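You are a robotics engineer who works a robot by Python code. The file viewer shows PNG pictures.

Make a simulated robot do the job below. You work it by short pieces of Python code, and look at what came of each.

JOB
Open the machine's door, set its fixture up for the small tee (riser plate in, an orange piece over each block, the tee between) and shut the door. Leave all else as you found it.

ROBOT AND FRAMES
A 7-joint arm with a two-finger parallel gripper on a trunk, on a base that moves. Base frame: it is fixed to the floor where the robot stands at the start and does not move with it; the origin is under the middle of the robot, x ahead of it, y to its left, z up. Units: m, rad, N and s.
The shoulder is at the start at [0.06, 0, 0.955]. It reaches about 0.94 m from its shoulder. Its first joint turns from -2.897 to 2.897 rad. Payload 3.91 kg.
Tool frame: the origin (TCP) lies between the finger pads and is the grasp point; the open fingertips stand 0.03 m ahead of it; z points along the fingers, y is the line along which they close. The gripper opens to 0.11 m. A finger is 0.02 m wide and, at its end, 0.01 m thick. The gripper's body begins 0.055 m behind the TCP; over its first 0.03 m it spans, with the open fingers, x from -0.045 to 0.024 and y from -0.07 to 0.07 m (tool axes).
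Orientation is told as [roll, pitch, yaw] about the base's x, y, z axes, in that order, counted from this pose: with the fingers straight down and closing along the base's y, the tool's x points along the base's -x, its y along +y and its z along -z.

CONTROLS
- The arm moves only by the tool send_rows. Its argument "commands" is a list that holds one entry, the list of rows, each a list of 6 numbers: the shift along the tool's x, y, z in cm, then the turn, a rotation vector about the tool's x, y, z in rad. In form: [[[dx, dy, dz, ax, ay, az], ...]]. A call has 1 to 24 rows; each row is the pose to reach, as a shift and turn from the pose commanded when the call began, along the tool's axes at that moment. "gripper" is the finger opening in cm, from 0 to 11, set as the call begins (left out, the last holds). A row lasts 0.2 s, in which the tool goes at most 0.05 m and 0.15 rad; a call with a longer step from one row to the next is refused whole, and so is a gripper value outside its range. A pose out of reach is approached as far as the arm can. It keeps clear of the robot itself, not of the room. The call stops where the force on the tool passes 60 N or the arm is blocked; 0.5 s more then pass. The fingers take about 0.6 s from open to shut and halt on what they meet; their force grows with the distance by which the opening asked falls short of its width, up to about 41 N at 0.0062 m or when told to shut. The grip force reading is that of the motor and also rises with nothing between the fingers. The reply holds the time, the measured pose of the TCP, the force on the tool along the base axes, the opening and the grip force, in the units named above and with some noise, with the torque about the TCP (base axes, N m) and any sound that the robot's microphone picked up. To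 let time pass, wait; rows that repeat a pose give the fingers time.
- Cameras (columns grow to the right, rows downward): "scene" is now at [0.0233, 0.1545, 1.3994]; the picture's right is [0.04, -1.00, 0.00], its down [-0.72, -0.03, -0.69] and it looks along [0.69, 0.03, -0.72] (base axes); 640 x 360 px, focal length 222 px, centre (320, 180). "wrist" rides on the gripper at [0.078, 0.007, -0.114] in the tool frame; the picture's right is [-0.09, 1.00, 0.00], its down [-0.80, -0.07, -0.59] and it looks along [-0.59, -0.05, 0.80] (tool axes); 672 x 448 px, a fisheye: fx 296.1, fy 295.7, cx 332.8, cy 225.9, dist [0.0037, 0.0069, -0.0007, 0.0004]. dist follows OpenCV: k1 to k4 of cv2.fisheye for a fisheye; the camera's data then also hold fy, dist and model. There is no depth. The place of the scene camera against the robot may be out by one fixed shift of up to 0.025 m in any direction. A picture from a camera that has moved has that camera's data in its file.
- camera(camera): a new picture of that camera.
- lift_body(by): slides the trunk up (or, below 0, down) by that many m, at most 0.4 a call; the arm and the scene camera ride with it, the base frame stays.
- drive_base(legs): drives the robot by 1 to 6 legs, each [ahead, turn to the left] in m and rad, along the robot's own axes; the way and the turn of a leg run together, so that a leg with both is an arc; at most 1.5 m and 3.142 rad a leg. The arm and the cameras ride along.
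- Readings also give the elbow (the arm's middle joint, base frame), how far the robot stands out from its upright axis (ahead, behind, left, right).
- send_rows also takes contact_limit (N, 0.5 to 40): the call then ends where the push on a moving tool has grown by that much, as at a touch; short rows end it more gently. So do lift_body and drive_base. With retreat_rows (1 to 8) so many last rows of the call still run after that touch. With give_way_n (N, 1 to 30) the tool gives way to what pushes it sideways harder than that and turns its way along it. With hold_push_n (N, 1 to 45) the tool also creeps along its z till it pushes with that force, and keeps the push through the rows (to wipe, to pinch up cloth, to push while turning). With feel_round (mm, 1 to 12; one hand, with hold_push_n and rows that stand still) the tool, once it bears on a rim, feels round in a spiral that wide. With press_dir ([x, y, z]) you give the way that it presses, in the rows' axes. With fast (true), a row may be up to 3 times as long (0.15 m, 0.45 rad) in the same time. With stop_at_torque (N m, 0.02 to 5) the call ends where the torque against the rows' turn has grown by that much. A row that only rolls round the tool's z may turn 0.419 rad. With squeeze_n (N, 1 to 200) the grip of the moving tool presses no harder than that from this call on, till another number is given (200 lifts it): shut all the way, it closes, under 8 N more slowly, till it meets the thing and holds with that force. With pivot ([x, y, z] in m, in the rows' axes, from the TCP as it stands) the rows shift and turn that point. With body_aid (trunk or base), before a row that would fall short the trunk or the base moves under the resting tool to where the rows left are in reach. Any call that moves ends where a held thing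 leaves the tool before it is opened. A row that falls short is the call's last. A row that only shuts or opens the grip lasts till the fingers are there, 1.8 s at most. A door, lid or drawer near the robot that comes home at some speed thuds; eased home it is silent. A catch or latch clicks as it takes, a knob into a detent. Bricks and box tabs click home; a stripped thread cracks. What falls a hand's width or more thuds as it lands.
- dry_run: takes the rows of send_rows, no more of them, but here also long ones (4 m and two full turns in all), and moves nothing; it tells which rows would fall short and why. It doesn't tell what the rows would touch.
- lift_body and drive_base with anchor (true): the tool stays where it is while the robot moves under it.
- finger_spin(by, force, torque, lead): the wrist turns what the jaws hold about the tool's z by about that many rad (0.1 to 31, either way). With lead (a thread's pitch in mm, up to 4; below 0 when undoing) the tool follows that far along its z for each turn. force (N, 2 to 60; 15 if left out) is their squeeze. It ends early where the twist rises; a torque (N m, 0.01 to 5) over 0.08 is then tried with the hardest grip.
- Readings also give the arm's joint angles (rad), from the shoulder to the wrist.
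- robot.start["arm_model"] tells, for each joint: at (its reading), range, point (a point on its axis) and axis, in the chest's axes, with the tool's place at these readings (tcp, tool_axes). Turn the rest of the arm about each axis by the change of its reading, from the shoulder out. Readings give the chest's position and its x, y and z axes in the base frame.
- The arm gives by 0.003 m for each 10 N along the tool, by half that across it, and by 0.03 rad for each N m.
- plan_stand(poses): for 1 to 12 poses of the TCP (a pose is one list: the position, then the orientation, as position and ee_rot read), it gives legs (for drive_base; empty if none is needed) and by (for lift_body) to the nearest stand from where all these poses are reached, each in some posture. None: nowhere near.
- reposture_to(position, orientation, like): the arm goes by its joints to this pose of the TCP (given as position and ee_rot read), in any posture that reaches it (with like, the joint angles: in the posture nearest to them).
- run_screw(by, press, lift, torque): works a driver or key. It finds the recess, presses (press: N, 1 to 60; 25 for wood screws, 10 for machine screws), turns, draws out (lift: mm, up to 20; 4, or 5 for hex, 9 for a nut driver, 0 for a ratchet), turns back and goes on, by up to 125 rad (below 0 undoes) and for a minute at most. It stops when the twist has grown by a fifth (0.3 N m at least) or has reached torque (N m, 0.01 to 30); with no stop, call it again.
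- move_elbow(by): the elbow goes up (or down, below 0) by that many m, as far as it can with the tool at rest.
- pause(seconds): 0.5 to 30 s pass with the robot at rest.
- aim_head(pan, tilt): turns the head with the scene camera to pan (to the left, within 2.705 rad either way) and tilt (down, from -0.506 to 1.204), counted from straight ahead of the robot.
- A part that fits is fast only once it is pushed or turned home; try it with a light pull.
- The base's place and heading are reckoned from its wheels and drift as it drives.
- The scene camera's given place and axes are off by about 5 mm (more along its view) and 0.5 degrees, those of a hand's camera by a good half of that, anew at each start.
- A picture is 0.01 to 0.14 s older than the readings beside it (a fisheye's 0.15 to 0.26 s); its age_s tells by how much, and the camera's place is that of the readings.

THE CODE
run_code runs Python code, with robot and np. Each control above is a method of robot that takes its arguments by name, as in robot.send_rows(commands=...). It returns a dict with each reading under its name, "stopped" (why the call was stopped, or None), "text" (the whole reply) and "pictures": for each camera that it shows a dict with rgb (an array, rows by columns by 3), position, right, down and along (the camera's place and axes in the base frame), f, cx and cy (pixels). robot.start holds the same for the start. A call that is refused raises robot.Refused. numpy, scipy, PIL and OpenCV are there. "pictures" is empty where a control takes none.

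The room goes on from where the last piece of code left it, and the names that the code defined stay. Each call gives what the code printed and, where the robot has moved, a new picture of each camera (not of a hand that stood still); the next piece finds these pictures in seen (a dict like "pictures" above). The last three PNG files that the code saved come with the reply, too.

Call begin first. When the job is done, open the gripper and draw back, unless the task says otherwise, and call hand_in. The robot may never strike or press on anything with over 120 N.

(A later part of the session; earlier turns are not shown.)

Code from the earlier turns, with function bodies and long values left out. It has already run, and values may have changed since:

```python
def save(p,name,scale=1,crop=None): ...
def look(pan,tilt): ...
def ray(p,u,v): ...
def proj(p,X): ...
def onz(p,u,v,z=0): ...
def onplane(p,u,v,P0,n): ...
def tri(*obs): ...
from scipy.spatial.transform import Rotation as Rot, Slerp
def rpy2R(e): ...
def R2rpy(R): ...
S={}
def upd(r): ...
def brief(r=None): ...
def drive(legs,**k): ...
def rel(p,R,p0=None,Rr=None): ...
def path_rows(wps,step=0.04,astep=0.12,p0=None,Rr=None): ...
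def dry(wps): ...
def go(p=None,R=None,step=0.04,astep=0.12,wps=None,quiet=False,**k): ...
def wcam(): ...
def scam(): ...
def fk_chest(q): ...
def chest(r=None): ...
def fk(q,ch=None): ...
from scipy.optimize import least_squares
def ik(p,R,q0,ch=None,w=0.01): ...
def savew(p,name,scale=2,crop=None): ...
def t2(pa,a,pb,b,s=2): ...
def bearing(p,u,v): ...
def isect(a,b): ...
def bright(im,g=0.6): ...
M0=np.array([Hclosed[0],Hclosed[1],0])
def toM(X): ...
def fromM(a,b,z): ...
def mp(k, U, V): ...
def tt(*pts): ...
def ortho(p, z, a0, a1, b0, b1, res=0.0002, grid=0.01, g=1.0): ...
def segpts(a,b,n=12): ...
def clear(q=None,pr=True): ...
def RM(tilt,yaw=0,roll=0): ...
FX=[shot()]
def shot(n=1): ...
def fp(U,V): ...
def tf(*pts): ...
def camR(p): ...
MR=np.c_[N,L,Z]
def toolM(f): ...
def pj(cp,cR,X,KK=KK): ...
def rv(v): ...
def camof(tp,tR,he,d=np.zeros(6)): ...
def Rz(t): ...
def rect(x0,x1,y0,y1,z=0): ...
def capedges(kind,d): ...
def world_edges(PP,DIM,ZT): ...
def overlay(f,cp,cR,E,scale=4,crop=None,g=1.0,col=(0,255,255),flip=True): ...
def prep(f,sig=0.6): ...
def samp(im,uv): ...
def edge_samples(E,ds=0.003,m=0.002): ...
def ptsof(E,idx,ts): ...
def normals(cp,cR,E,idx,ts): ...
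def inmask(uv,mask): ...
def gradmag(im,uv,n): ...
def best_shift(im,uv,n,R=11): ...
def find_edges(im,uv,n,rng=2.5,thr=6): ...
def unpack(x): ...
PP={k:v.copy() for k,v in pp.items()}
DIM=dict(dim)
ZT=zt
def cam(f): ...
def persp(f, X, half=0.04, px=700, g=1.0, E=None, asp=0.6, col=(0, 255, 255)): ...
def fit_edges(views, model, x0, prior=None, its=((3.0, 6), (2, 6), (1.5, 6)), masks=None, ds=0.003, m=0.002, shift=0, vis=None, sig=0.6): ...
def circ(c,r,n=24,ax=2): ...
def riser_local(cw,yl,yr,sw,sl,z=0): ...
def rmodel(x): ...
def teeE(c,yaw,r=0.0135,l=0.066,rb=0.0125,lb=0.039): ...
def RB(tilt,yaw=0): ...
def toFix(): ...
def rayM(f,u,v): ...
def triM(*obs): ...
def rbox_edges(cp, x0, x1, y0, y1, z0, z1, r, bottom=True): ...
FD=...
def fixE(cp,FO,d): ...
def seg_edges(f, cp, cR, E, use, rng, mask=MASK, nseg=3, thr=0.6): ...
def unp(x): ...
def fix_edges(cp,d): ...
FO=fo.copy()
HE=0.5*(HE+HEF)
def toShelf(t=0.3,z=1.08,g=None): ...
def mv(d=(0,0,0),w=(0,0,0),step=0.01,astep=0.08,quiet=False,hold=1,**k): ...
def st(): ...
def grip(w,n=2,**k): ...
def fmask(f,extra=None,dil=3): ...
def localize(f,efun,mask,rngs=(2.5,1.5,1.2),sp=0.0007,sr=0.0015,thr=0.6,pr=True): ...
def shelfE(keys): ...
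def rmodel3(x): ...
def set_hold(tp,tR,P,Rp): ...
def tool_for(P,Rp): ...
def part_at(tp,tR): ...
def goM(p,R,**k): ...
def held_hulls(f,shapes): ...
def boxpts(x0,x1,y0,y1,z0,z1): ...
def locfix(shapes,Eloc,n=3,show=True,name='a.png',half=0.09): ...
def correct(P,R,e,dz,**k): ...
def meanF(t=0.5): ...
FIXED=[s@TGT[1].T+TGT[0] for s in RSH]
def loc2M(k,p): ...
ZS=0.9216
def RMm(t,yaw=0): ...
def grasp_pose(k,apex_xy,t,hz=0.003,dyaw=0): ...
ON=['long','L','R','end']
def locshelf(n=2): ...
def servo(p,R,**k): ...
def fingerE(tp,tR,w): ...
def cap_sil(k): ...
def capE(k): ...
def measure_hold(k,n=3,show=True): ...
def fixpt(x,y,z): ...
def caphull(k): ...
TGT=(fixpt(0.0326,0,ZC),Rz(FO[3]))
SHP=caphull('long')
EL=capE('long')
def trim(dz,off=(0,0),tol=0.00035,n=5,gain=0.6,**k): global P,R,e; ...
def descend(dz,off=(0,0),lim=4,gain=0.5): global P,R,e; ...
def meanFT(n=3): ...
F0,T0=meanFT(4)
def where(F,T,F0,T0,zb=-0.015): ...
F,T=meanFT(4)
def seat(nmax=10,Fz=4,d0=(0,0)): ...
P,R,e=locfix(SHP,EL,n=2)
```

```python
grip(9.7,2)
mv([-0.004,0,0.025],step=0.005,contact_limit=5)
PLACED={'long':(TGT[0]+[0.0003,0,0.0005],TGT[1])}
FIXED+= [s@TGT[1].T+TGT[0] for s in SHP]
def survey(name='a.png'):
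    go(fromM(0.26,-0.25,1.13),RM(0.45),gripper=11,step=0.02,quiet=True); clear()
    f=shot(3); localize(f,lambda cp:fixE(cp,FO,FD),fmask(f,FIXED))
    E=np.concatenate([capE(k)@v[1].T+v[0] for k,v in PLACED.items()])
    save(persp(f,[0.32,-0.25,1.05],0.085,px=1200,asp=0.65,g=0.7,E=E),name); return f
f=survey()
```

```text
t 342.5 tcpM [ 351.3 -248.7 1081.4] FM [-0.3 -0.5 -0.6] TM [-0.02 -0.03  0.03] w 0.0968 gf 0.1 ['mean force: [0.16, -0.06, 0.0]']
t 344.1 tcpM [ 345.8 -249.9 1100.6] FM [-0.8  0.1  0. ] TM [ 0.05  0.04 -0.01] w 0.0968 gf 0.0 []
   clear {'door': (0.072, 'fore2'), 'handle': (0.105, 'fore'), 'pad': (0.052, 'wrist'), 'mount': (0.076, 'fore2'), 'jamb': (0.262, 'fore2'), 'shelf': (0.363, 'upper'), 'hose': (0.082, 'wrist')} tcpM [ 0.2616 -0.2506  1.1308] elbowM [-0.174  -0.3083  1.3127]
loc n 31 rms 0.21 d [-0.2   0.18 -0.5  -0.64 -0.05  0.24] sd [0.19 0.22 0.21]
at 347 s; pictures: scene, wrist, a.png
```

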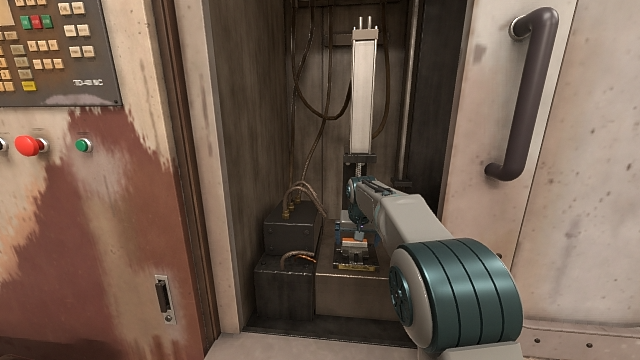

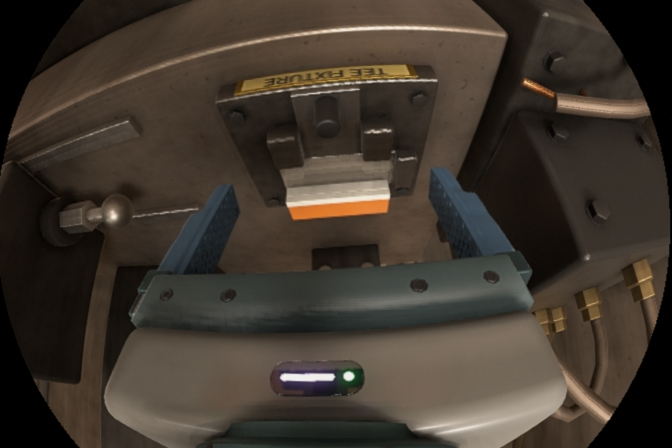

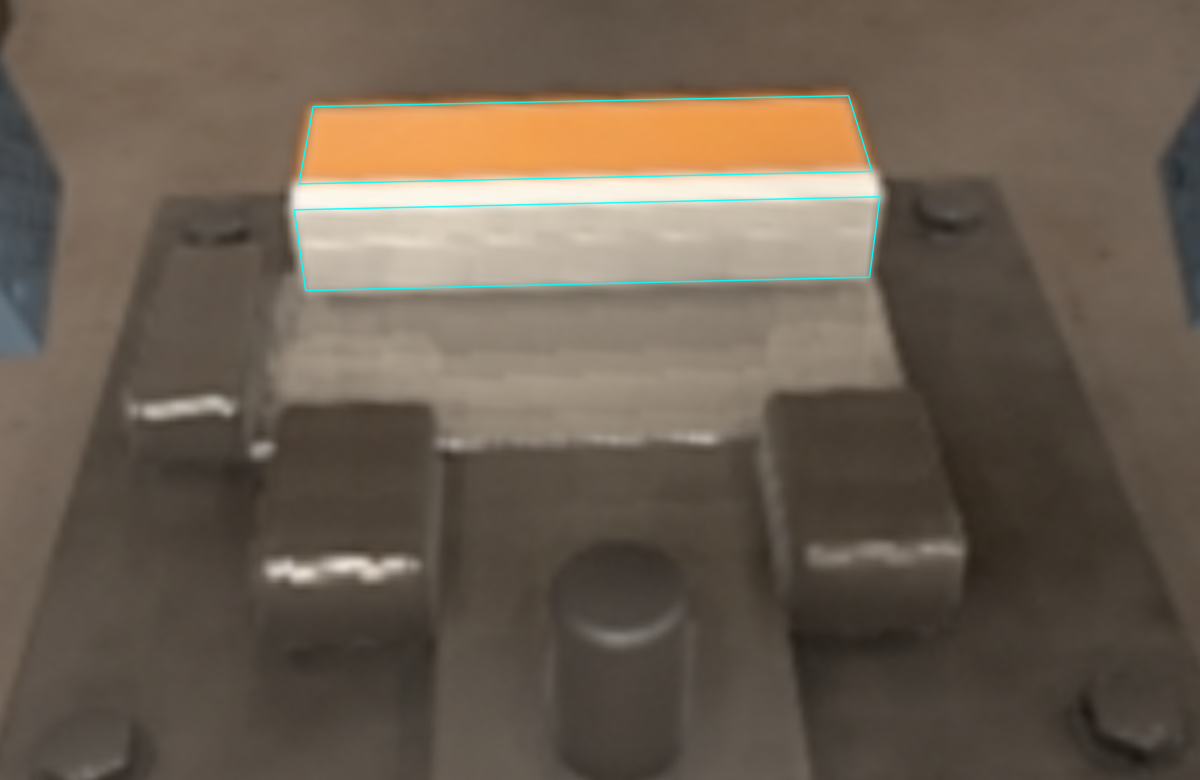

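```python
go(fromM(0.1,-0.25,1.15),RM(0.5),quiet=True)
toShelf(0.6,g=5.0)
gp,gR=grasp_pose('end',(-0.003,-DIM['nl']/2),0.87,hz=0.002); print(gp)
dry([(M0+MR@(gp+[0,0,0.05]),MR@gR),(M0+MR@gp,MR@gR)])
goM(gp+[0,0,0.045],gR,quiet=True); st(); clear()
f=locshelf()
save(persp(f,loc2M('end',[0,0,0]),0.08,px=1100,E=[(world_edges({k:PP[k] for k in ON},DIM,ZT),(0,255,255)),(fingerE(*f['tool'],0.05),(255,255,0))]),'a.png')
```

```text
clear {'door': (0.212, 'wrist'), 'handle': (0.383, 'fore2'), 'pad': (0.656, 'upper'), 'mount': (0.682, 'upper'), 'jamb': (0.516, 'upper'), 'shelf': (0.145, 'wrist'), 'hose': (0.652, 'upper')} tcpM [-0.1735 -0.7989  1.0781] elbowM [-0.5781 -0.636   1.1336]
[-0.2049 -0.9708  0.9506]
every row is in reach
t 354.6 tcpM [-204.2 -971.8  999.5] FM [-0.5 -0.2  0. ] TM [-0.    0.01  0.04] w 0.0499 gf 0.0 []
   clear {'door': (0.246, 'wrist'), 'handle': (0.458, 'upper'), 'pad': (0.656, 'upper'), 'mount': (0.681, 'upper'), 'jamb': (0.517, 'upper'), 'shelf': (0.053, 'wrist'), 'hose': (0.652, 'upper')} tcpM [-0.2042 -0.9718  0.9995] elbowM [-0.5855 -0.6391  1.1206]
loc n 33 rms 0.32 d [ 1.28 -0.31 -0.03  0.38  1.19 -0.09] sd [0.32 0.21 0.18]
at 355 s; pictures: scene, wrist, a.png
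```

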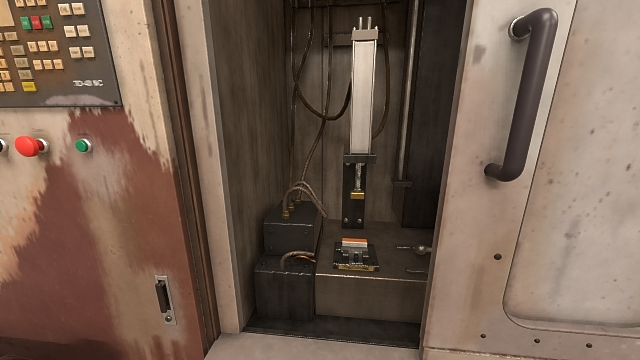

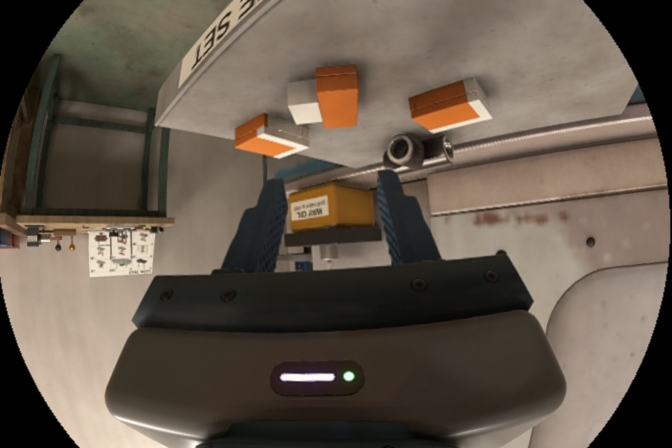

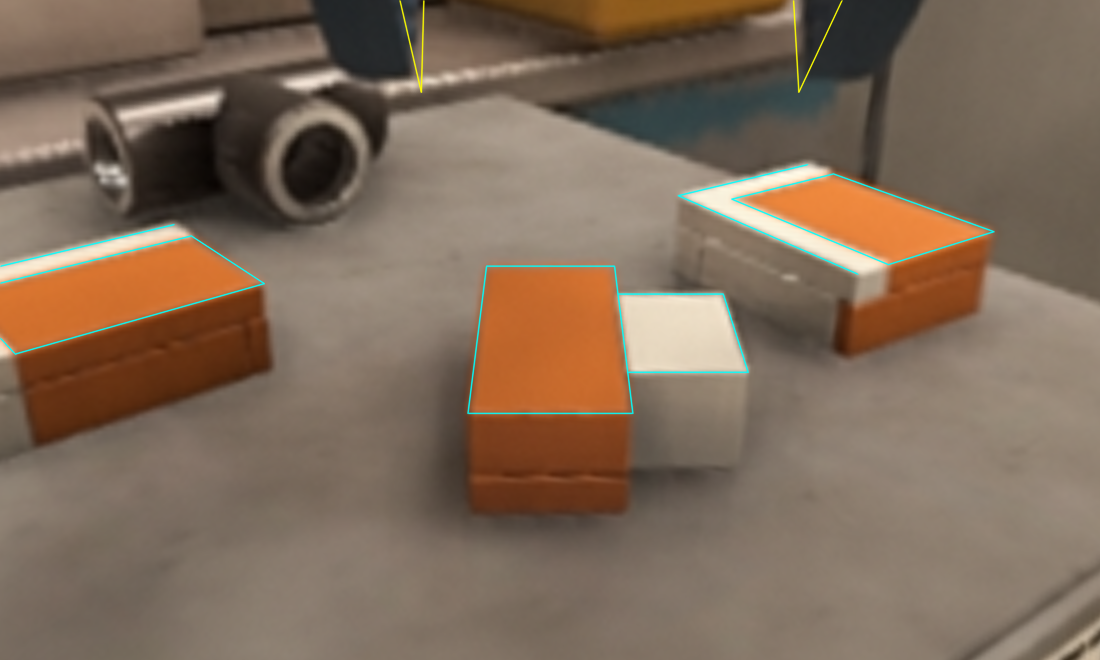

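```python
gp,gR=grasp_pose('end',(-0.003,-DIM['nl']/2),0.87,hz=0.0015)
r=servo(gp+[0,0,0.012],gR,contact_limit=5,step=0.005); f=locshelf()
if not r['stopped']: r=servo(gp,gR,contact_limit=5,step=0.003); f=locshelf(); print((f['tool'][0]-gp)*1000)
if not r['stopped']:
    grip(4.1,1); grip(0,3)
    fa=measure_hold('end')
    mv([0,0,0.04],step=0.005); fb=shot(3)
    P,R=part_at(*toolM(fb)); save(persp(fb,P+[0,0,-0.005],0.06,px=1100,asp=0.45,E=capE('end')@R.T+P),'b.png'); st()
```

```text
t 357.2 tcpM [-203.9 -971.3  962.2] FM [-0.4 -0.1 -0.8] TM [-0.04 -0.03  0.02] w 0.0499 gf 0.1 []
loc n 26 rms 0.44 d [ 0.41 -0.42 -0.45 -0.26  0.7  -0.05] sd [0.35 0.25 0.14]
t 358.8 tcpM [-208.1 -970.5  949.9] FM [-0.5  0.1 -0.4] TM [0.02 0.03 0.02] w 0.0499 gf 0.1 []
loc n 21 rms 0.33 d [ 1.07  0.68 -0.06  1.26  0.   -0.05] sd [0.52 0.35 0.14]
[-1.3397  0.9803 -0.3079]
t 359.9 tcpM [-208.1 -970.8  950.3] FM [ 0.2 -0.1  0.3] TM [-0.    0.02 -0.03] w 0.0412 gf 0.0 ['mean force: [-0.21, -0.02, 0.28]']
t 360.9 tcpM [-208.2 -970.6  950.2] FM [-1.1  0.4  0.4] TM [-0.01  0.01 -0.03] w 0.0367 gf 40.4 ['mean force: [0.07, 0.21, 0.06]']
loc n 21 rms 0.42 d [ 1.58  0.41 -0.06  0.61 -0.33 -0.33] sd [0.51 0.34 0.15]
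part moved by [ 0.27 -0.19  6.99] sd [0.3  0.23 5.74] (np.float64(0.124), 86)
hold [-3.81  8.25 24.56]
t 363.4 tcpM [-207.7 -969.5  990.8] FM [-1.   0.6 -0.1] TM [0.02 0.02 0.  ] w 0.0367 gf 40.8 []
t 363.9 tcpM [-207.5 -969.5  990.8] FM [ 0.4  0.  -1.7] TM [-0.02 -0.01  0.01] w 0.0367 gf 40.8 ['mean force: [0.21, -0.04, -0.38]']
at 364 s; pictures: scene, wrist, a.png, b.png
```

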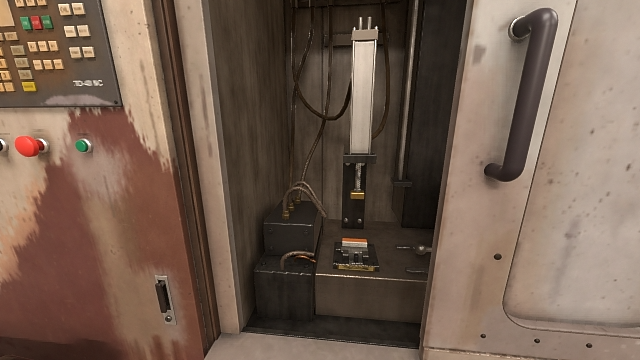

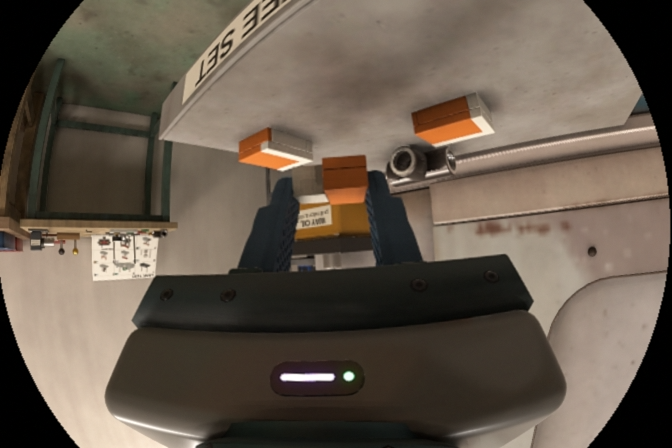

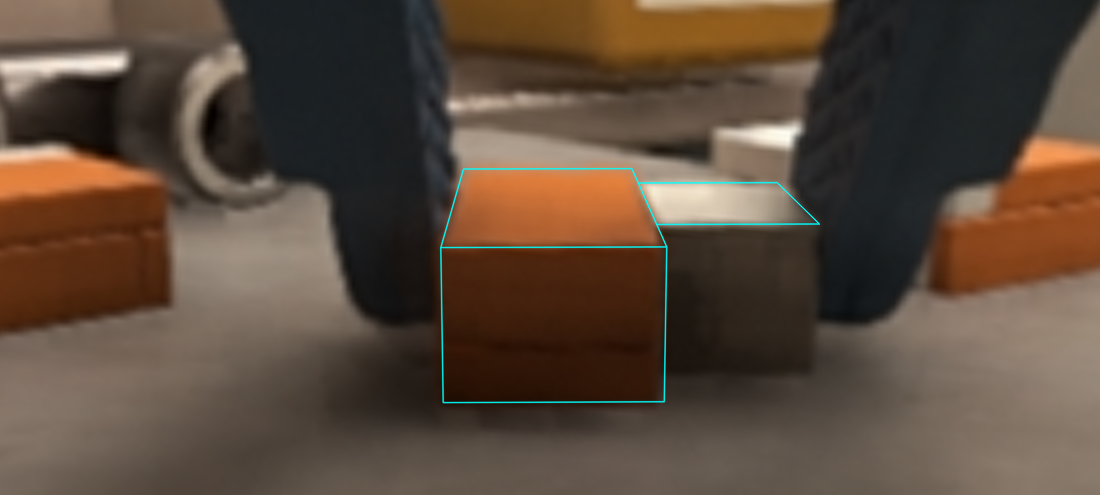

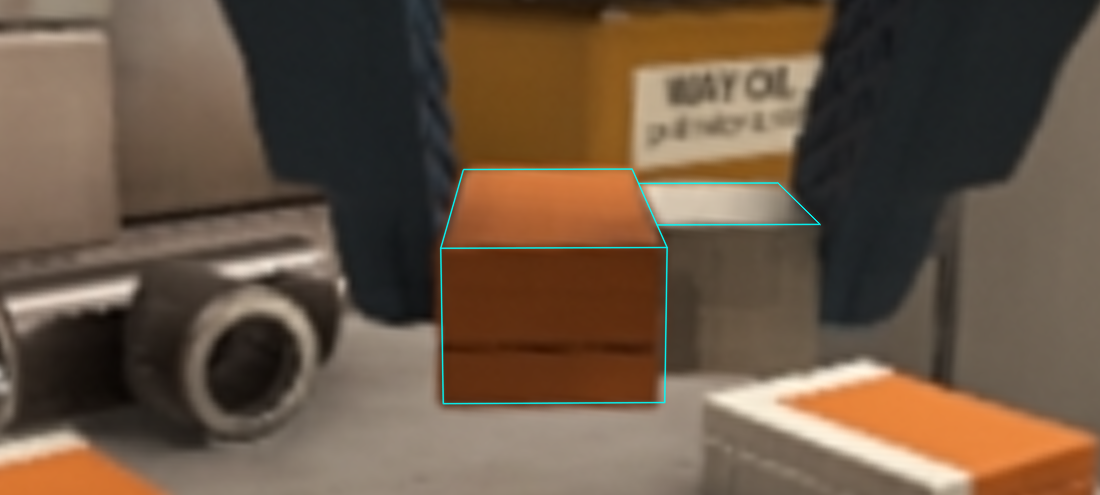

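```python
ON.remove('end')
def allE(cp):
    E,u=fixE(cp,FO,FD); u=u.copy()
    for k,sl in (('L',slice(4,8)),('R',slice(8,12)),('long',slice(12,16)),('end',slice(16,20))):
        if k in PLACED: u[sl]=False
    return E,u
def locfix(shapes,Eloc,n=3,show=True,name='a.png',half=0.09,ctr=None):
    f=shot(n); hh=held_hulls(f,shapes) if shapes else []
    m=fmask(f,hh+FIXED); m2=fmask(f,hh+FIXED[2:3])
    tm=toolM(f); d=np.zeros(6)
    EC=np.concatenate([capedges(k,DIM)@v[1].T+v[0] for k,v in PLACED.items()])
    for rng in (2.5,1.5,1.2):
        cp,cR=camof(*tm,HE,d); E,u=allE(cp)
        o1=seg_edges(f,cp,cR,E,u,rng,m); o2=seg_edges(f,cp,cR,EC,np.ones(len(EC),bool),rng,m2,thr=4)
        X=np.array([E[i,0]+t*(E[i,1]-E[i,0]) for i,t,*_ in o1]+[EC[i,0]+t*(EC[i,1]-EC[i,0]) for i,t,*_ in o2]); q=np.array([o[2] for o in o1+o2]); nn=np.array([o[3] for o in o1+o2])
        sg=np.r_[[0.45]*len(o1),[0.7]*len(o2)]
        res=lambda d: np.r_[((pj(*camof(*tm,HE,d),X)-q)*nn).sum(1)/sg,d/([0.0007]*3+[0.0015]*3)]
        s=least_squares(res,d,x_scale=0.001,loss='soft_l1'); d=s.x
    f['cam']=camof(*tm,HE,d); tp,tR=f['tool']=(tm[0]+d[:3],rv(d[3:])@tm[1]); S['f']=f
    P,R=part_at(tp,tR); e=Rot.from_matrix(TGT[1]@R.T).as_rotvec()
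    print('n',len(o1),len(o2),'rms %.2f'%np.sqrt(np.mean((s.fun[:-6]*sg)**2)),'d',np.round(d[:3]*1000,1),'| part-target',np.round((P-TGT[0])*1000,2),'rot',np.round(e*1000,1))
    if show:
        E,u=allE(cam(f)[0])
        save(persp(f,ctr if ctr is not None else TGT[0]-[0.01,0,0],half,px=1200,asp=0.6,g=0.6,E=[(E[u],(0,255,255)),(EC,(0,255,255)),(Eloc@R.T+P,(255,255,0))]),name)
    return P,R,e
ZC=0.0214
TGT=(fixpt(0,0.0595,ZC),Rz(FO[3])); SHP=caphull('end'); EL=capE('end')
p1,R1=tool_for(TGT[0]+[0,0,0.02],TGT[1]); print(p1); Rw=MR@R1
go(wps=[(fromM(-0.17,-0.9,1.06),None),(fromM(-0.12,-0.55,1.13),Rw),(fromM(-0.06,-0.23,1.13),Rw),(fromM(0.15,-0.2,1.12),Rw)],step=0.035,quiet=True); st(); clear()
goM(p1-[0.045,0,-0.005],R1,step=0.02,quiet=True); st(); clear()
P,R,e=locfix(SHP,EL,half=0.07)
```

```text
[ 0.3143 -0.1979  1.0951]
t 371.6 tcpM [ 151.9 -200.9 1120.3] FM [-0.1 -0.3 -1. ] TM [-0.02 -0.    0.01] w 0.0367 gf 41.3 []
   clear {'door': (0.146, 'fore2'), 'handle': (0.176, 'fore'), 'pad': (0.191, 'wrist'), 'mount': (0.23, 'wrist'), 'jamb': (0.215, 'fore2'), 'shelf': (0.362, 'upper'), 'hose': (0.177, 'wrist')} tcpM [ 0.1519 -0.2009  1.1203] elbowM [-0.3067 -0.3402  1.3592]
t 373.3 tcpM [ 267.4 -199.1 1101.2] FM [-0.7  0.6 -0.2] TM [ 0.02  0.   -0.01] w 0.0367 gf 40.9 []
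   clear {'door': (0.114, 'fore2'), 'handle': (0.137, 'fore'), 'pad': (0.098, 'wrist'), 'mount': (0.169, 'fore2'), 'jamb': (0.207, 'fore2'), 'shelf': (0.362, 'upper'), 'hose': (0.067, 'wrist')} tcpM [ 0.2674 -0.1991  1.1012] elbowM [-0.2058 -0.3088  1.3276]
n 24 7 rms 0.29 d [-0.6 -0.2 -1. ] | part-target [-47.21   0.11  24.66] rot [-0.3 -3.5  2.1]
at 374 s; pictures: scene, wrist, a.png
```

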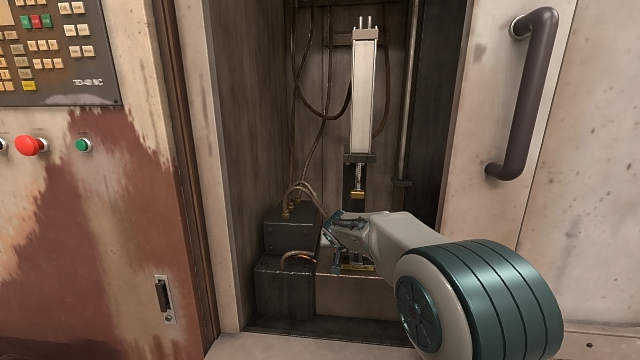

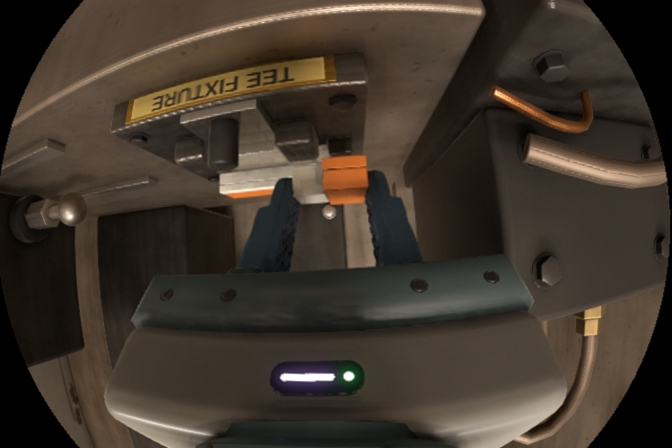

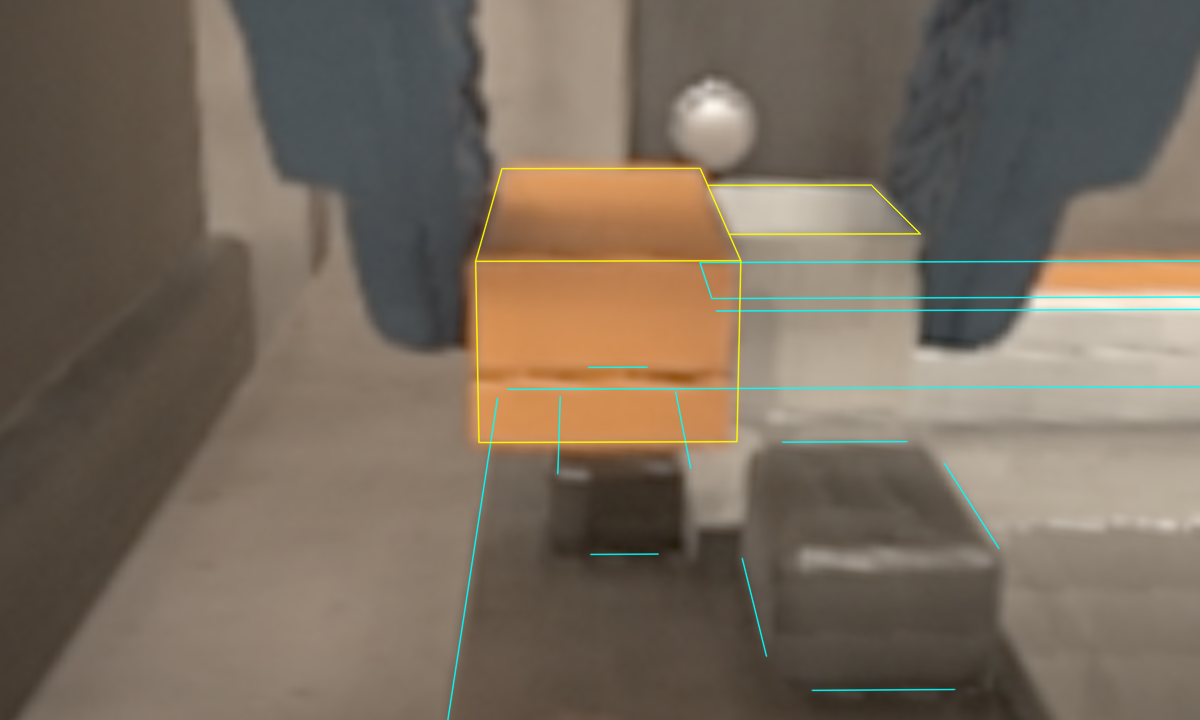

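```python
f=S['f']
print('hose',triM((FX[1],590,101),(FX[4],507,122),(f,528,149)))
print('copper',triM((FX[1],551,78),(FX[4],484,116),(f,496,93)))
def handpts(tp,tR): return boxpts(-0.045,0.024,-0.07,0.07,-0.085,-0.055)@tR.T+tp
print(handpts(*tool_for(*TGT)))
```

```text
hose (array([ 0.2307, -0.1138,  1.0816]), [0.0005, 0.0005, 0.0003])
copper (array([ 0.2415, -0.117 ,  1.0505]), [0.0012, 0.0016, 0.0008])
[[ 0.2784 -0.2677  1.1645]
 [ 0.3011 -0.2679  1.145 ]
 [ 0.2799 -0.1277  1.1647]
 [ 0.3026 -0.1279  1.1452]
 [ 0.2334 -0.2671  1.1122]
 [ 0.2561 -0.2673  1.0926]
 [ 0.2349 -0.1271  1.1124]
 [ 0.2577 -0.1273  1.0928]]
at 374 s; pictures: none, as the robot has not moved
```

```python
r=mv([0.02,0,-0.008],step=0.004,contact_limit=4); P,R,e=locfix(SHP,EL,show=False)
if not r['stopped']: r=correct(P,R,e,0.011,step=0.004,contact_limit=4); clear(); P,R,e=locfix(SHP,EL,show=False)
if not r['stopped']: trim(0.009,(0.0003,0),contact_limit=4); P,R,e=locfix(SHP,EL,half=0.06)
```

```text
t 375.5 tcpM [ 289.9 -197.1 1090.6] FM [ 0.4 -0.3 -0.3] TM [ 0.   -0.02  0.01] w 0.0367 gf 41.0 []
n 24 8 rms 0.32 d [-1.  -0.5  0. ] | part-target [-25.86   0.59  15.42] rot [-0.  -4.9  1.8]
t 377.8 tcpM [ 314.9 -196.6 1088.5] FM [ 0.7  0.3 -0.9] TM [ 0.02  0.02 -0.03] w 0.0367 gf 41.0 []
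   clear {'door': (0.096, 'fore'), 'handle': (0.134, 'fore'), 'pad': (0.076, 'wrist'), 'mount': (0.144, 'fore2'), 'jamb': (0.206, 'fore2'), 'shelf': (0.362, 'upper'), 'hose': (0.03, 'wrist')} tcpM [ 0.3149 -0.1966  1.0885] elbowM [-0.1645 -0.3024  1.3054]
n 25 9 rms 0.39 d [-0.6 -0.8 -0.3] | part-target [ 0.27  0.33 12.23] rot [-0.7  2.2  3.1]
n 21 9 rms 0.38 d [-0.2 -0.1 -0. ] | part-target [0.47 0.73 8.53] rot [-0.   2.5  2.3]
n 22 9 rms 0.39 d [ 0.1 -0.2 -0.9] | part-target [ 0.46 -0.26  8.65] rot [-1.7  1.7  2.3]
trimmed
n 22 9 rms 0.39 d [ 0.2 -0.1 -0.9] | part-target [ 0.5  -0.24  8.68] rot [-1.6  1.8  2.3]
at 381 s; pictures: scene, wrist, a.png
```

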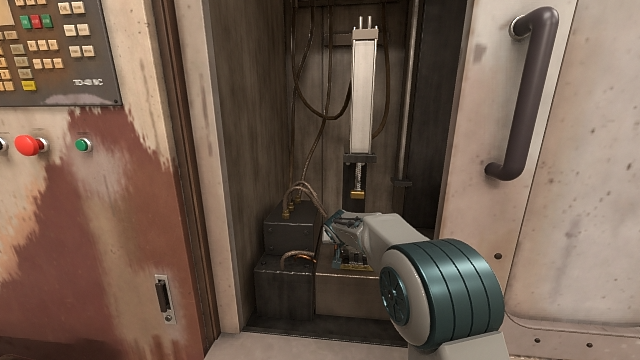

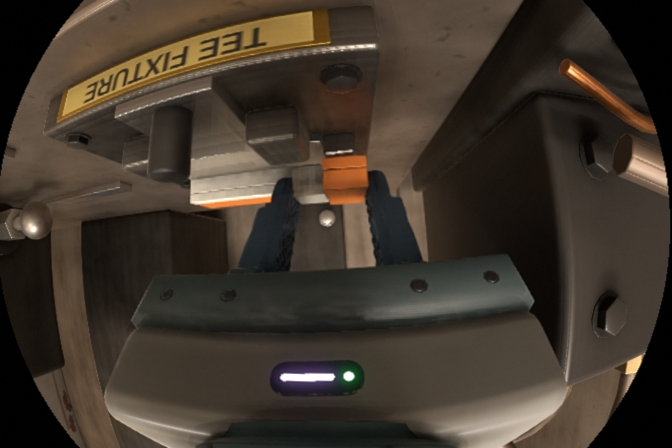

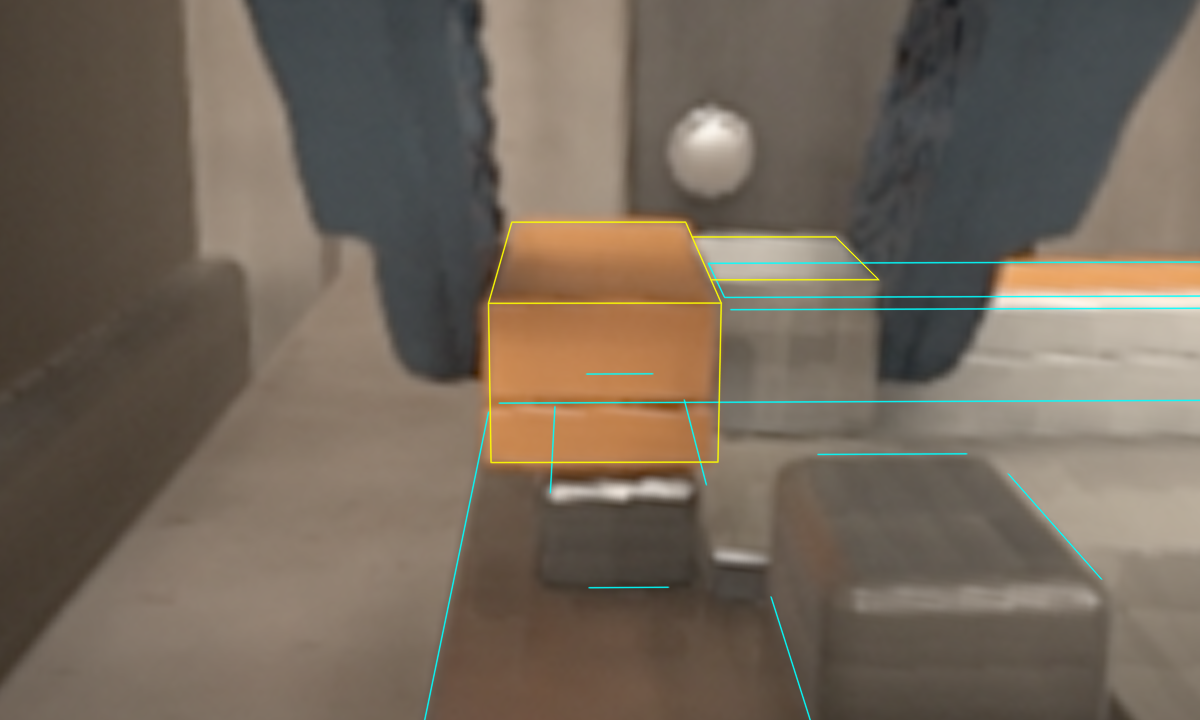

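```python
F0,T0=meanFT(2)
seat(nmax=12,Fz=3.5)
F,T=meanFT(3); P,R,e=locfix(SHP,EL,half=0.06); print(F-F0,T-T0,'contact at',where(F,T,F0,T0))
```

```text
[ 0.  -0.5 -0. ] [ 313.6 -197.4 1082.2]
[-0.2  0.   0.1] [ 315.8 -198.9 1082. ]
[-0.   0.7  1.2] [ 316.5 -197.6 1080.8]
[0.  1.7 0.2] [ 315.1 -197.3 1079.7]
[0.1 1.1 0.1] [ 315.  -198.6 1079. ]
[-0.1 -0.1 -0.2] [ 314.2 -198.8 1076.9]
[0.1 0.5 0.3] [ 314.4 -199.  1076.7]
[0.2 0.6 0.8] [ 315.2 -198.1 1075.5]
[0.2 1.7 2.7] [ 315.1 -198.2 1075.3]
[0.1 1.4 4.4] [ 315.1 -198.1 1075.3]
n 19 8 rms 0.41 d [-0.4  0.4  0.1] | part-target [0.23 0.06 0.14] rot [-1.2  2.5 -0.2]
[0.6226 0.9622 4.7817] [ 0.0291 -0.1327  0.0817] contact at [ 2.9 -7.6]
at 395 s; pictures: scene, wrist, a.png
```

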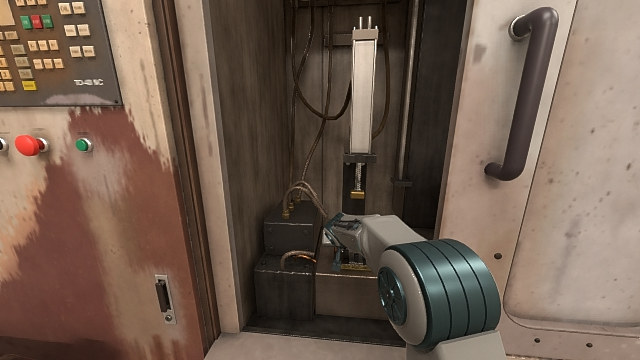

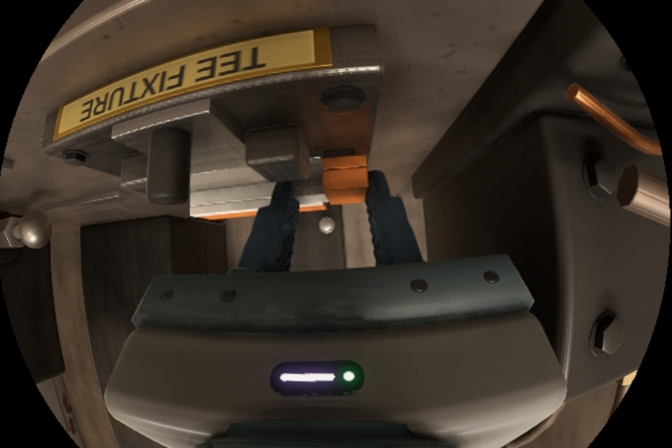

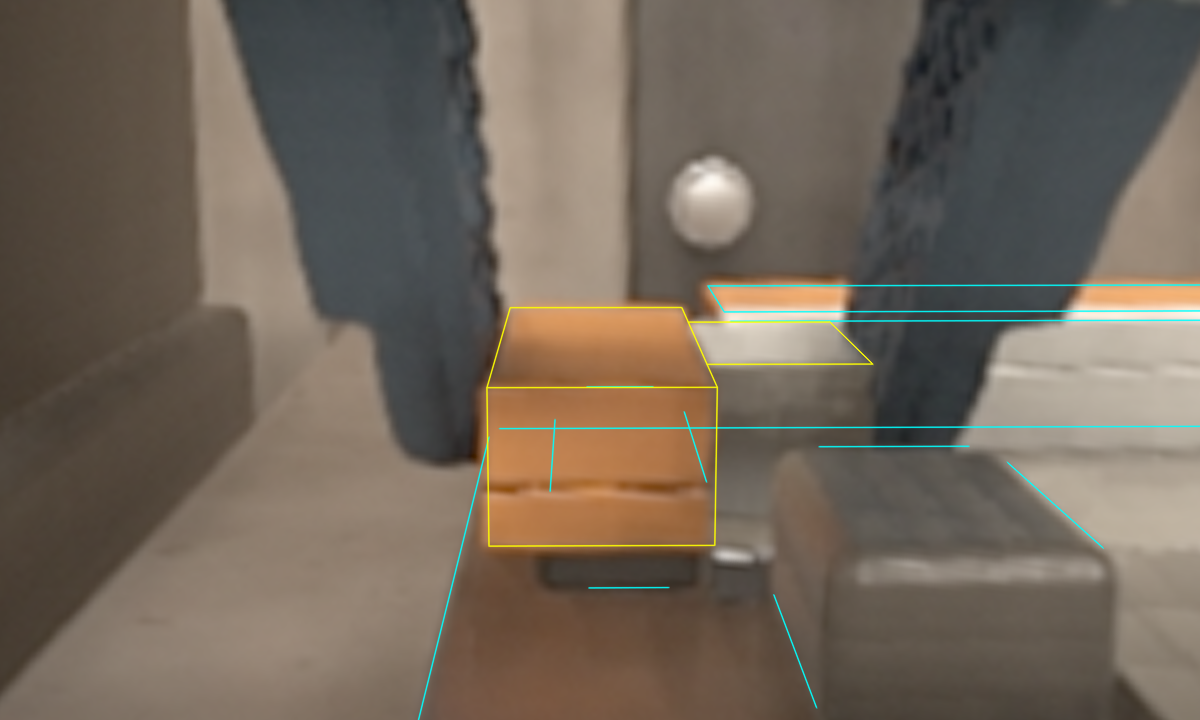

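```python
grip(4.5,2)
r=mv([-0.034,0,0.028],step=0.005,contact_limit=5)
mv([-0.03,-0.03,0.012],step=0.01)
PLACED['end']=(TGT[0]+[0.0002,0.0003,0.0001],TGT[1])
FIXED+= [s@TGT[1].T+TGT[0] for s in SHP]
def survey(name='a.png'):
    go(fromM(0.26,-0.25,1.13),RM(0.45),gripper=11,step=0.02,quiet=True); clear()
    f=shot(3); localize(f,allE,fmask(f,FIXED))
    E=np.concatenate([capE(k)@v[1].T+v[0] for k,v in PLACED.items()])
    save(persp(f,[0.32,-0.25,1.05],0.085,px=1200,asp=0.65,g=0.7,E=E),name); return f
f=survey()
```

```text
t 396.3 tcpM [ 316.  -197.8 1077.5] FM [-0.4  0.5  0.2] TM [ 0.    0.   -0.01] w 0.0448 gf 0.1 ['mean force: [0.13, 0.12, -0.44]']
t 398.5 tcpM [ 280.7 -197.4 1103.7] FM [-0.1 -0.3 -0.7] TM [ 0.   -0.03  0.  ] w 0.0448 gf 0.1 []
t 400.0 tcpM [ 252.2 -226.3 1114.3] FM [-0.4  0.3  0.4] TM [ 0.01  0.02 -0.01] w 0.0448 gf 0.1 []
   clear {'door': (0.055, 'fore2'), 'handle': (0.08, 'fore'), 'pad': (0.055, 'wrist'), 'mount': (0.079, 'fore2'), 'jamb': (0.263, 'fore2'), 'shelf': (0.362, 'upper'), 'hose': (0.085, 'wrist')} tcpM [ 0.2591 -0.252   1.1307] elbowM [-0.1709 -0.3409  1.3139]
loc n 22 rms 0.2 d [-1.16  0.26  0.19 -0.41 -0.1  -0.1 ] sd [0.22 0.21 0.24]
at 402 s; pictures: scene, wrist, a.png
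```

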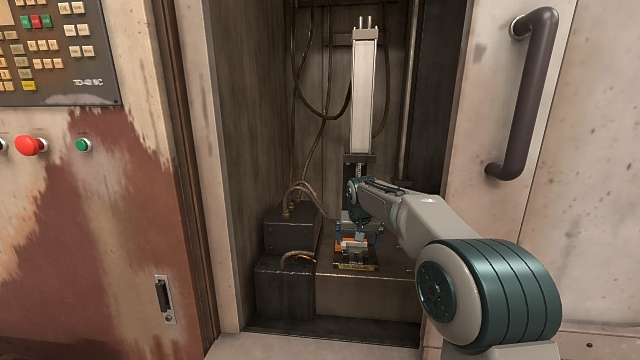

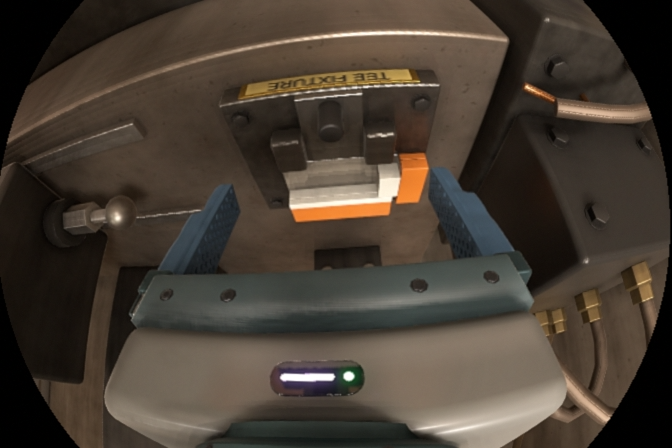

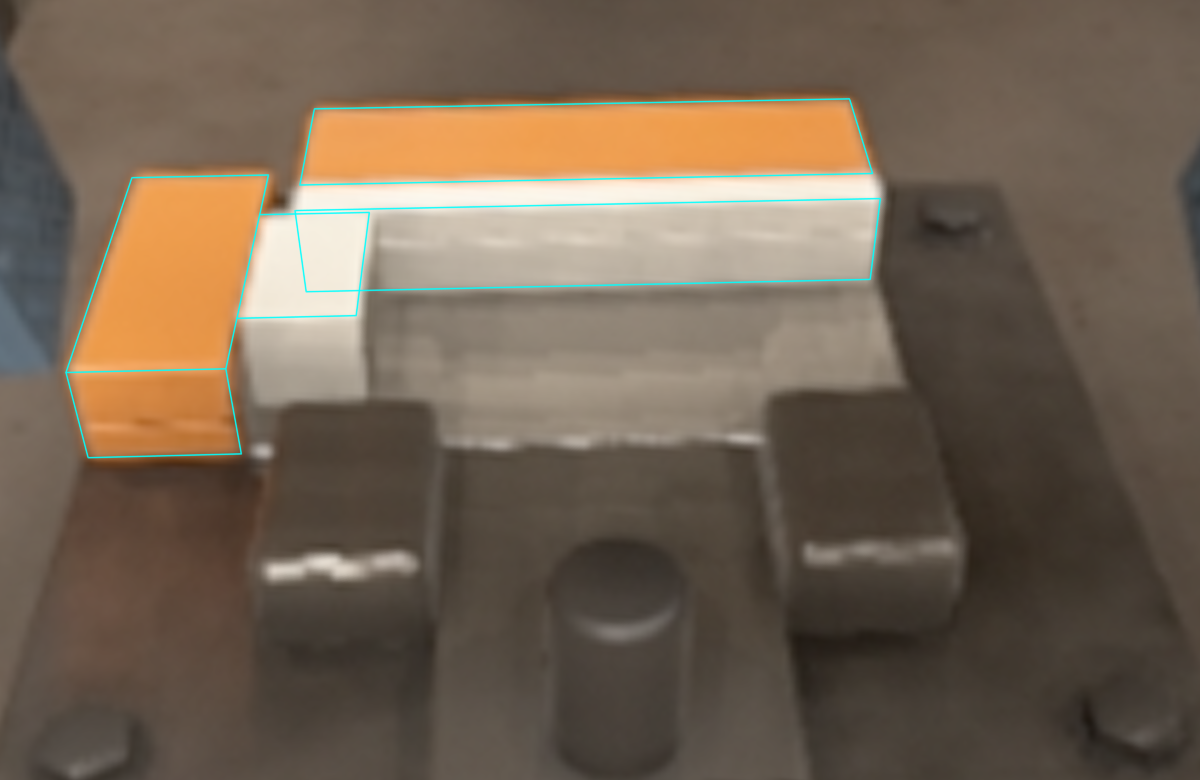

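```python
go(fromM(0.1,-0.25,1.15),RM(0.45),quiet=True)
toShelf(0.3,g=4.8)
# cap frame: origin = centre of the orange top; in the fixture it will be at x=-40.3
gp,gR=grasp_pose('L',(-0.005,-DIM['s']/2),0.45,hz=0.0015); print(gp)
dry([(fromM(-0.14,-0.9,1.05),RM(0.0,0.8)),(M0+MR@(gp+[0,0,0.05]),MR@gR),(M0+MR@gp,MR@gR)])
gp2,gR2=grasp_pose('R',(-0.002,DIM['s']/2),0.5,hz=0.0015); print(gp2)
dry([(M0+MR@(gp2+[0,0,0.05]),MR@gR2),(M0+MR@gp2,MR@gR2)])
```

```text
clear {'door': (0.194, 'wrist'), 'handle': (0.346, 'fore2'), 'pad': (0.657, 'upper'), 'mount': (0.679, 'fore2'), 'jamb': (0.517, 'upper'), 'shelf': (0.159, 'wrist'), 'hose': (0.652, 'upper')} tcpM [-0.1768 -0.8014  1.0821] elbowM [-0.5239 -0.6068  1.2248]
[-0.1267 -0.9399  0.9545]
would fall short: row 2 (row 2: joint 3, 6 at its end (1 is at the shoulder); short by 0.004 m and 0.052 rad; another posture of the arm reaches the last pose; with body_aid the robot looks for a place from which the rows are in reach)
[-0.1877 -1.046   0.9542]
every row is in reach
at 409 s; pictures: scene, wrist
```

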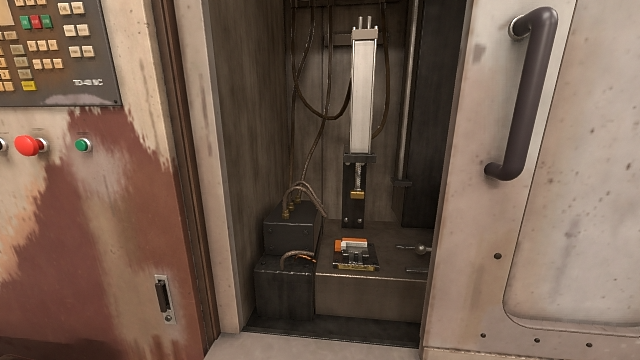

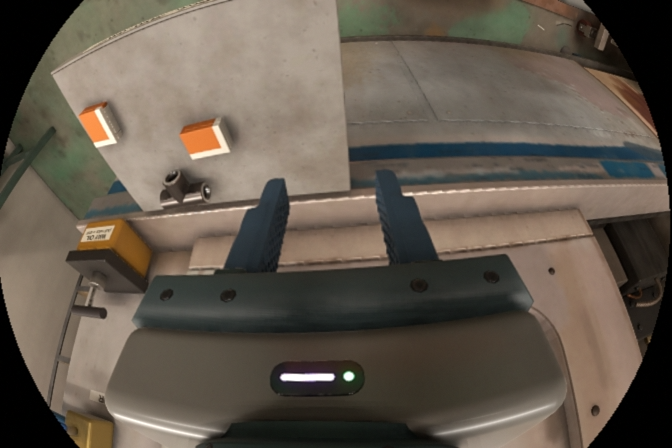

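```python
s_=DIM['s']
R_=RMm(0.0,PP['L'][2]-np.pi/2); c=loc2M('L',[s_/2,-s_/2,0]); gp=np.array([c[0],c[1],ZS+0.003+0.03])
goM(gp+[0,0,0.04],R_,gripper=6.0,quiet=True); st(); clear()
f=locshelf()
r=servo(gp,R_,contact_limit=5,step=0.005); f=locshelf(); print((f['tool'][0]-gp)*1000)
if not r['stopped']:
    grip(5.0,1); grip(0,3)
    fa=measure_hold('L')
    mv([0,0,0.025],step=0.008)
    p2,R2=tool_for([-0.16,-0.88,ZT+0.02],Rz(0))
    goM(p2,R2,quiet=True); st(); clear()
```

```text
t 410.3 tcpM [-124.5 -926.   993.3] FM [-0.7  0.1 -0.1] TM [-0.01 -0.   -0.02] w 0.0597 gf 0.0 []
   clear {'door': (0.113, 'fore2'), 'handle': (0.389, 'upper'), 'pad': (0.657, 'upper'), 'mount': (0.678, 'upper'), 'jamb': (0.517, 'upper'), 'shelf': (0.074, 'wrist'), 'hose': (0.653, 'upper')} tcpM [-0.1245 -0.926   0.9933] elbowM [-0.3867 -0.6936  1.1724]
loc n 22 rms 0.2 d [-0.92  0.15 -0.3  -0.38  0.44  0.1 ] sd [0.18 0.15 0.26]
t 412.8 tcpM [-127.3 -927.6  953.7] FM [-0.2  0.4 -0.8] TM [-0.01 -0.02 -0.02] w 0.0597 gf 0.1 []
loc n 22 rms 0.27 d [ 0.59 -0.91  0.65 -0.8   0.38 -0.43] sd [0.16 0.12 0.21]
[-0.0801 -0.8896  0.6494]
t 413.9 tcpM [-127.8 -927.8  954.1] FM [-0.4  0.4  0.3] TM [ 0.03 -0.01  0.04] w 0.0502 gf 0.2 ['mean force: [-0.42, 0.28, 0.01]']
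t 414.9 tcpM [-127.7 -927.9  954.6] FM [0.4 0.4 0.1] TM [-0.02 -0.04  0.01] w 0.0448 gf 40.8 ['mean force: [-0.19, 0.3, 0.24]']
loc n 20 rms 0.29 d [ 0.28  0.59  0.32 -0.97  0.65  0.38] sd [0.17 0.17 0.23]
part moved by [-0.01  0.    0.83] sd [0.07 0.08 4.71] (np.float64(0.089), 85)
hold [ 3.29 -3.2  18.65]
t 416.6 tcpM [-126.8 -927.6  980.2] FM [-0.  -0.8 -0.5] TM [ 0.   -0.01 -0.01] w 0.0448 gf 40.5 []
t 419.8 tcpM [-156.6 -883.9  976.6] FM [-0.7 -0.3  0. ] TM [ 0.   -0.04 -0.01] w 0.0448 gf 40.5 []
   clear {'door': (0.148, 'fore2'), 'handle': (0.362, 'fore'), 'pad': (0.657, 'upper'), 'mount': (0.672, 'upper'), 'jamb': (0.517, 'upper'), 'shelf': (0.056, 'wrist'), 'hose': (0.652, 'upper')} tcpM [-0.1566 -0.8839  0.9766] elbowM [-0.4085 -0.6431  1.2374]
at 420 s; pictures: scene, wrist, a.png
```

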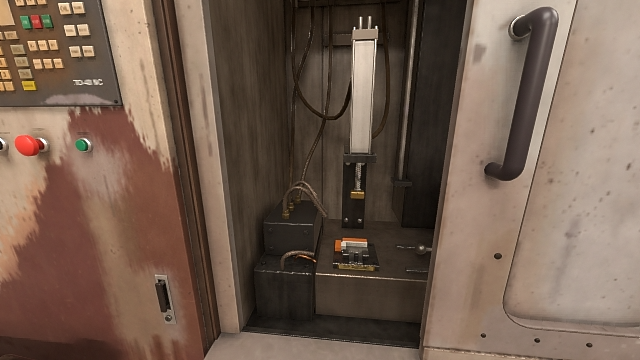

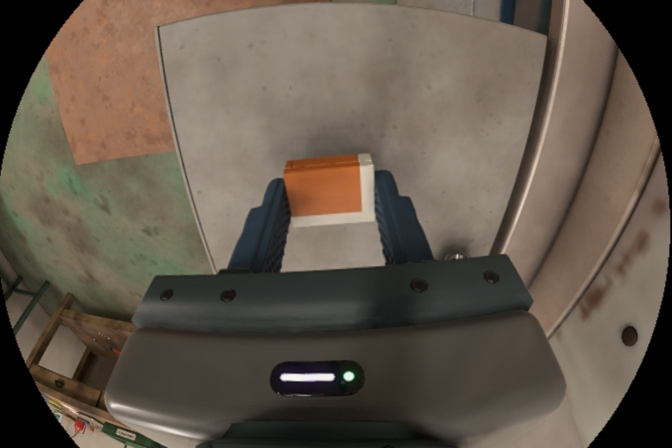

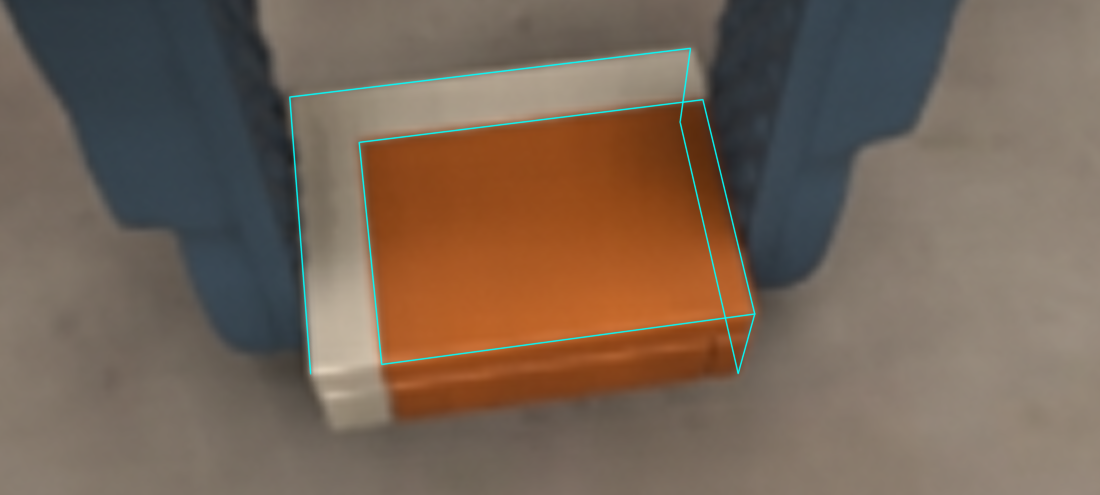

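```python
mv([0,0,-0.016],step=0.004,contact_limit=4,quiet=True)
F0=meanF(); seat(nmax=10,Fz=1.5)
f=shot(1); P,R=part_at(*toolM(f)); print(P,Rot.from_matrix(R).as_rotvec())
grip(6.0,2); mv([0,0,0.05],step=0.015)
PP['L']=np.array([P[0],P[1],Rot.from_matrix(R).as_rotvec()[2]])
go(fromM(-0.17,-0.92,1.0),RM(0.2,0),gripper=4.8,quiet=True); st()
f=shot(2); m=fmask(f); localize(f,shelfE(['R']),m)
model=lambda x: capedges('L',DIM)@Rz(x[2]).T+[x[0],x[1],ZT]
x,sd,c=fit_edges([f],model,PP['L'],masks=[m],shift=5); print((x-PP['L'])*1000,c); PP['L']=x
save(persp(f,[-0.16,-0.95,0.93],0.13,px=1100,E=world_edges({k:PP[k] for k in ON},DIM,ZT)),'a.png')
```

```text
[-0.   0.1  0.2] [-158.7 -883.2  958.2]
[0.  0.3 0.3] [-158.5 -882.4  956.9]
[ 0.3  0.6 -0. ] [-158.4 -882.8  955.8]
[0.2 0.1 0.4] [-158.1 -884.3  955.9]
[0.1 0.2 0.7] [-157.8 -883.9  954.1]
[-0.7  0.4  2.8] [-157.9 -883.5  955. ]
[-0.1598 -0.8796  0.936 ] [-0.0031  0.0014  0.0016]
t 429.1 tcpM [-157.4 -884.3  954.6] FM [0.9 0.9 0.2] TM [ 0.   -0.01 -0.02] w 0.0595 gf 0.1 ['mean force: [-0.35, 0.1, 1.06]']
t 430.3 tcpM [-157.7 -885.4 1003.5] FM [ 0.2 -0.4  0.1] TM [ 0.01 -0.01  0.01] w 0.0595 gf 0.0 []
t 433.6 tcpM [-170.1 -918.  1000.1] FM [ 0.1  0.4 -0.2] TM [-0.01  0.02  0.01] w 0.0478 gf 0.0 []
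loc n 11 rms 0.27 d [ 0.05  0.34 -0.13 -0.01  0.06 -0.01] sd [0.38 0.43 0.51]
[-0.0042 -0.2037  0.4403] (np.float64(0.097), 49)
at 434 s; pictures: scene, wrist, a.png
```

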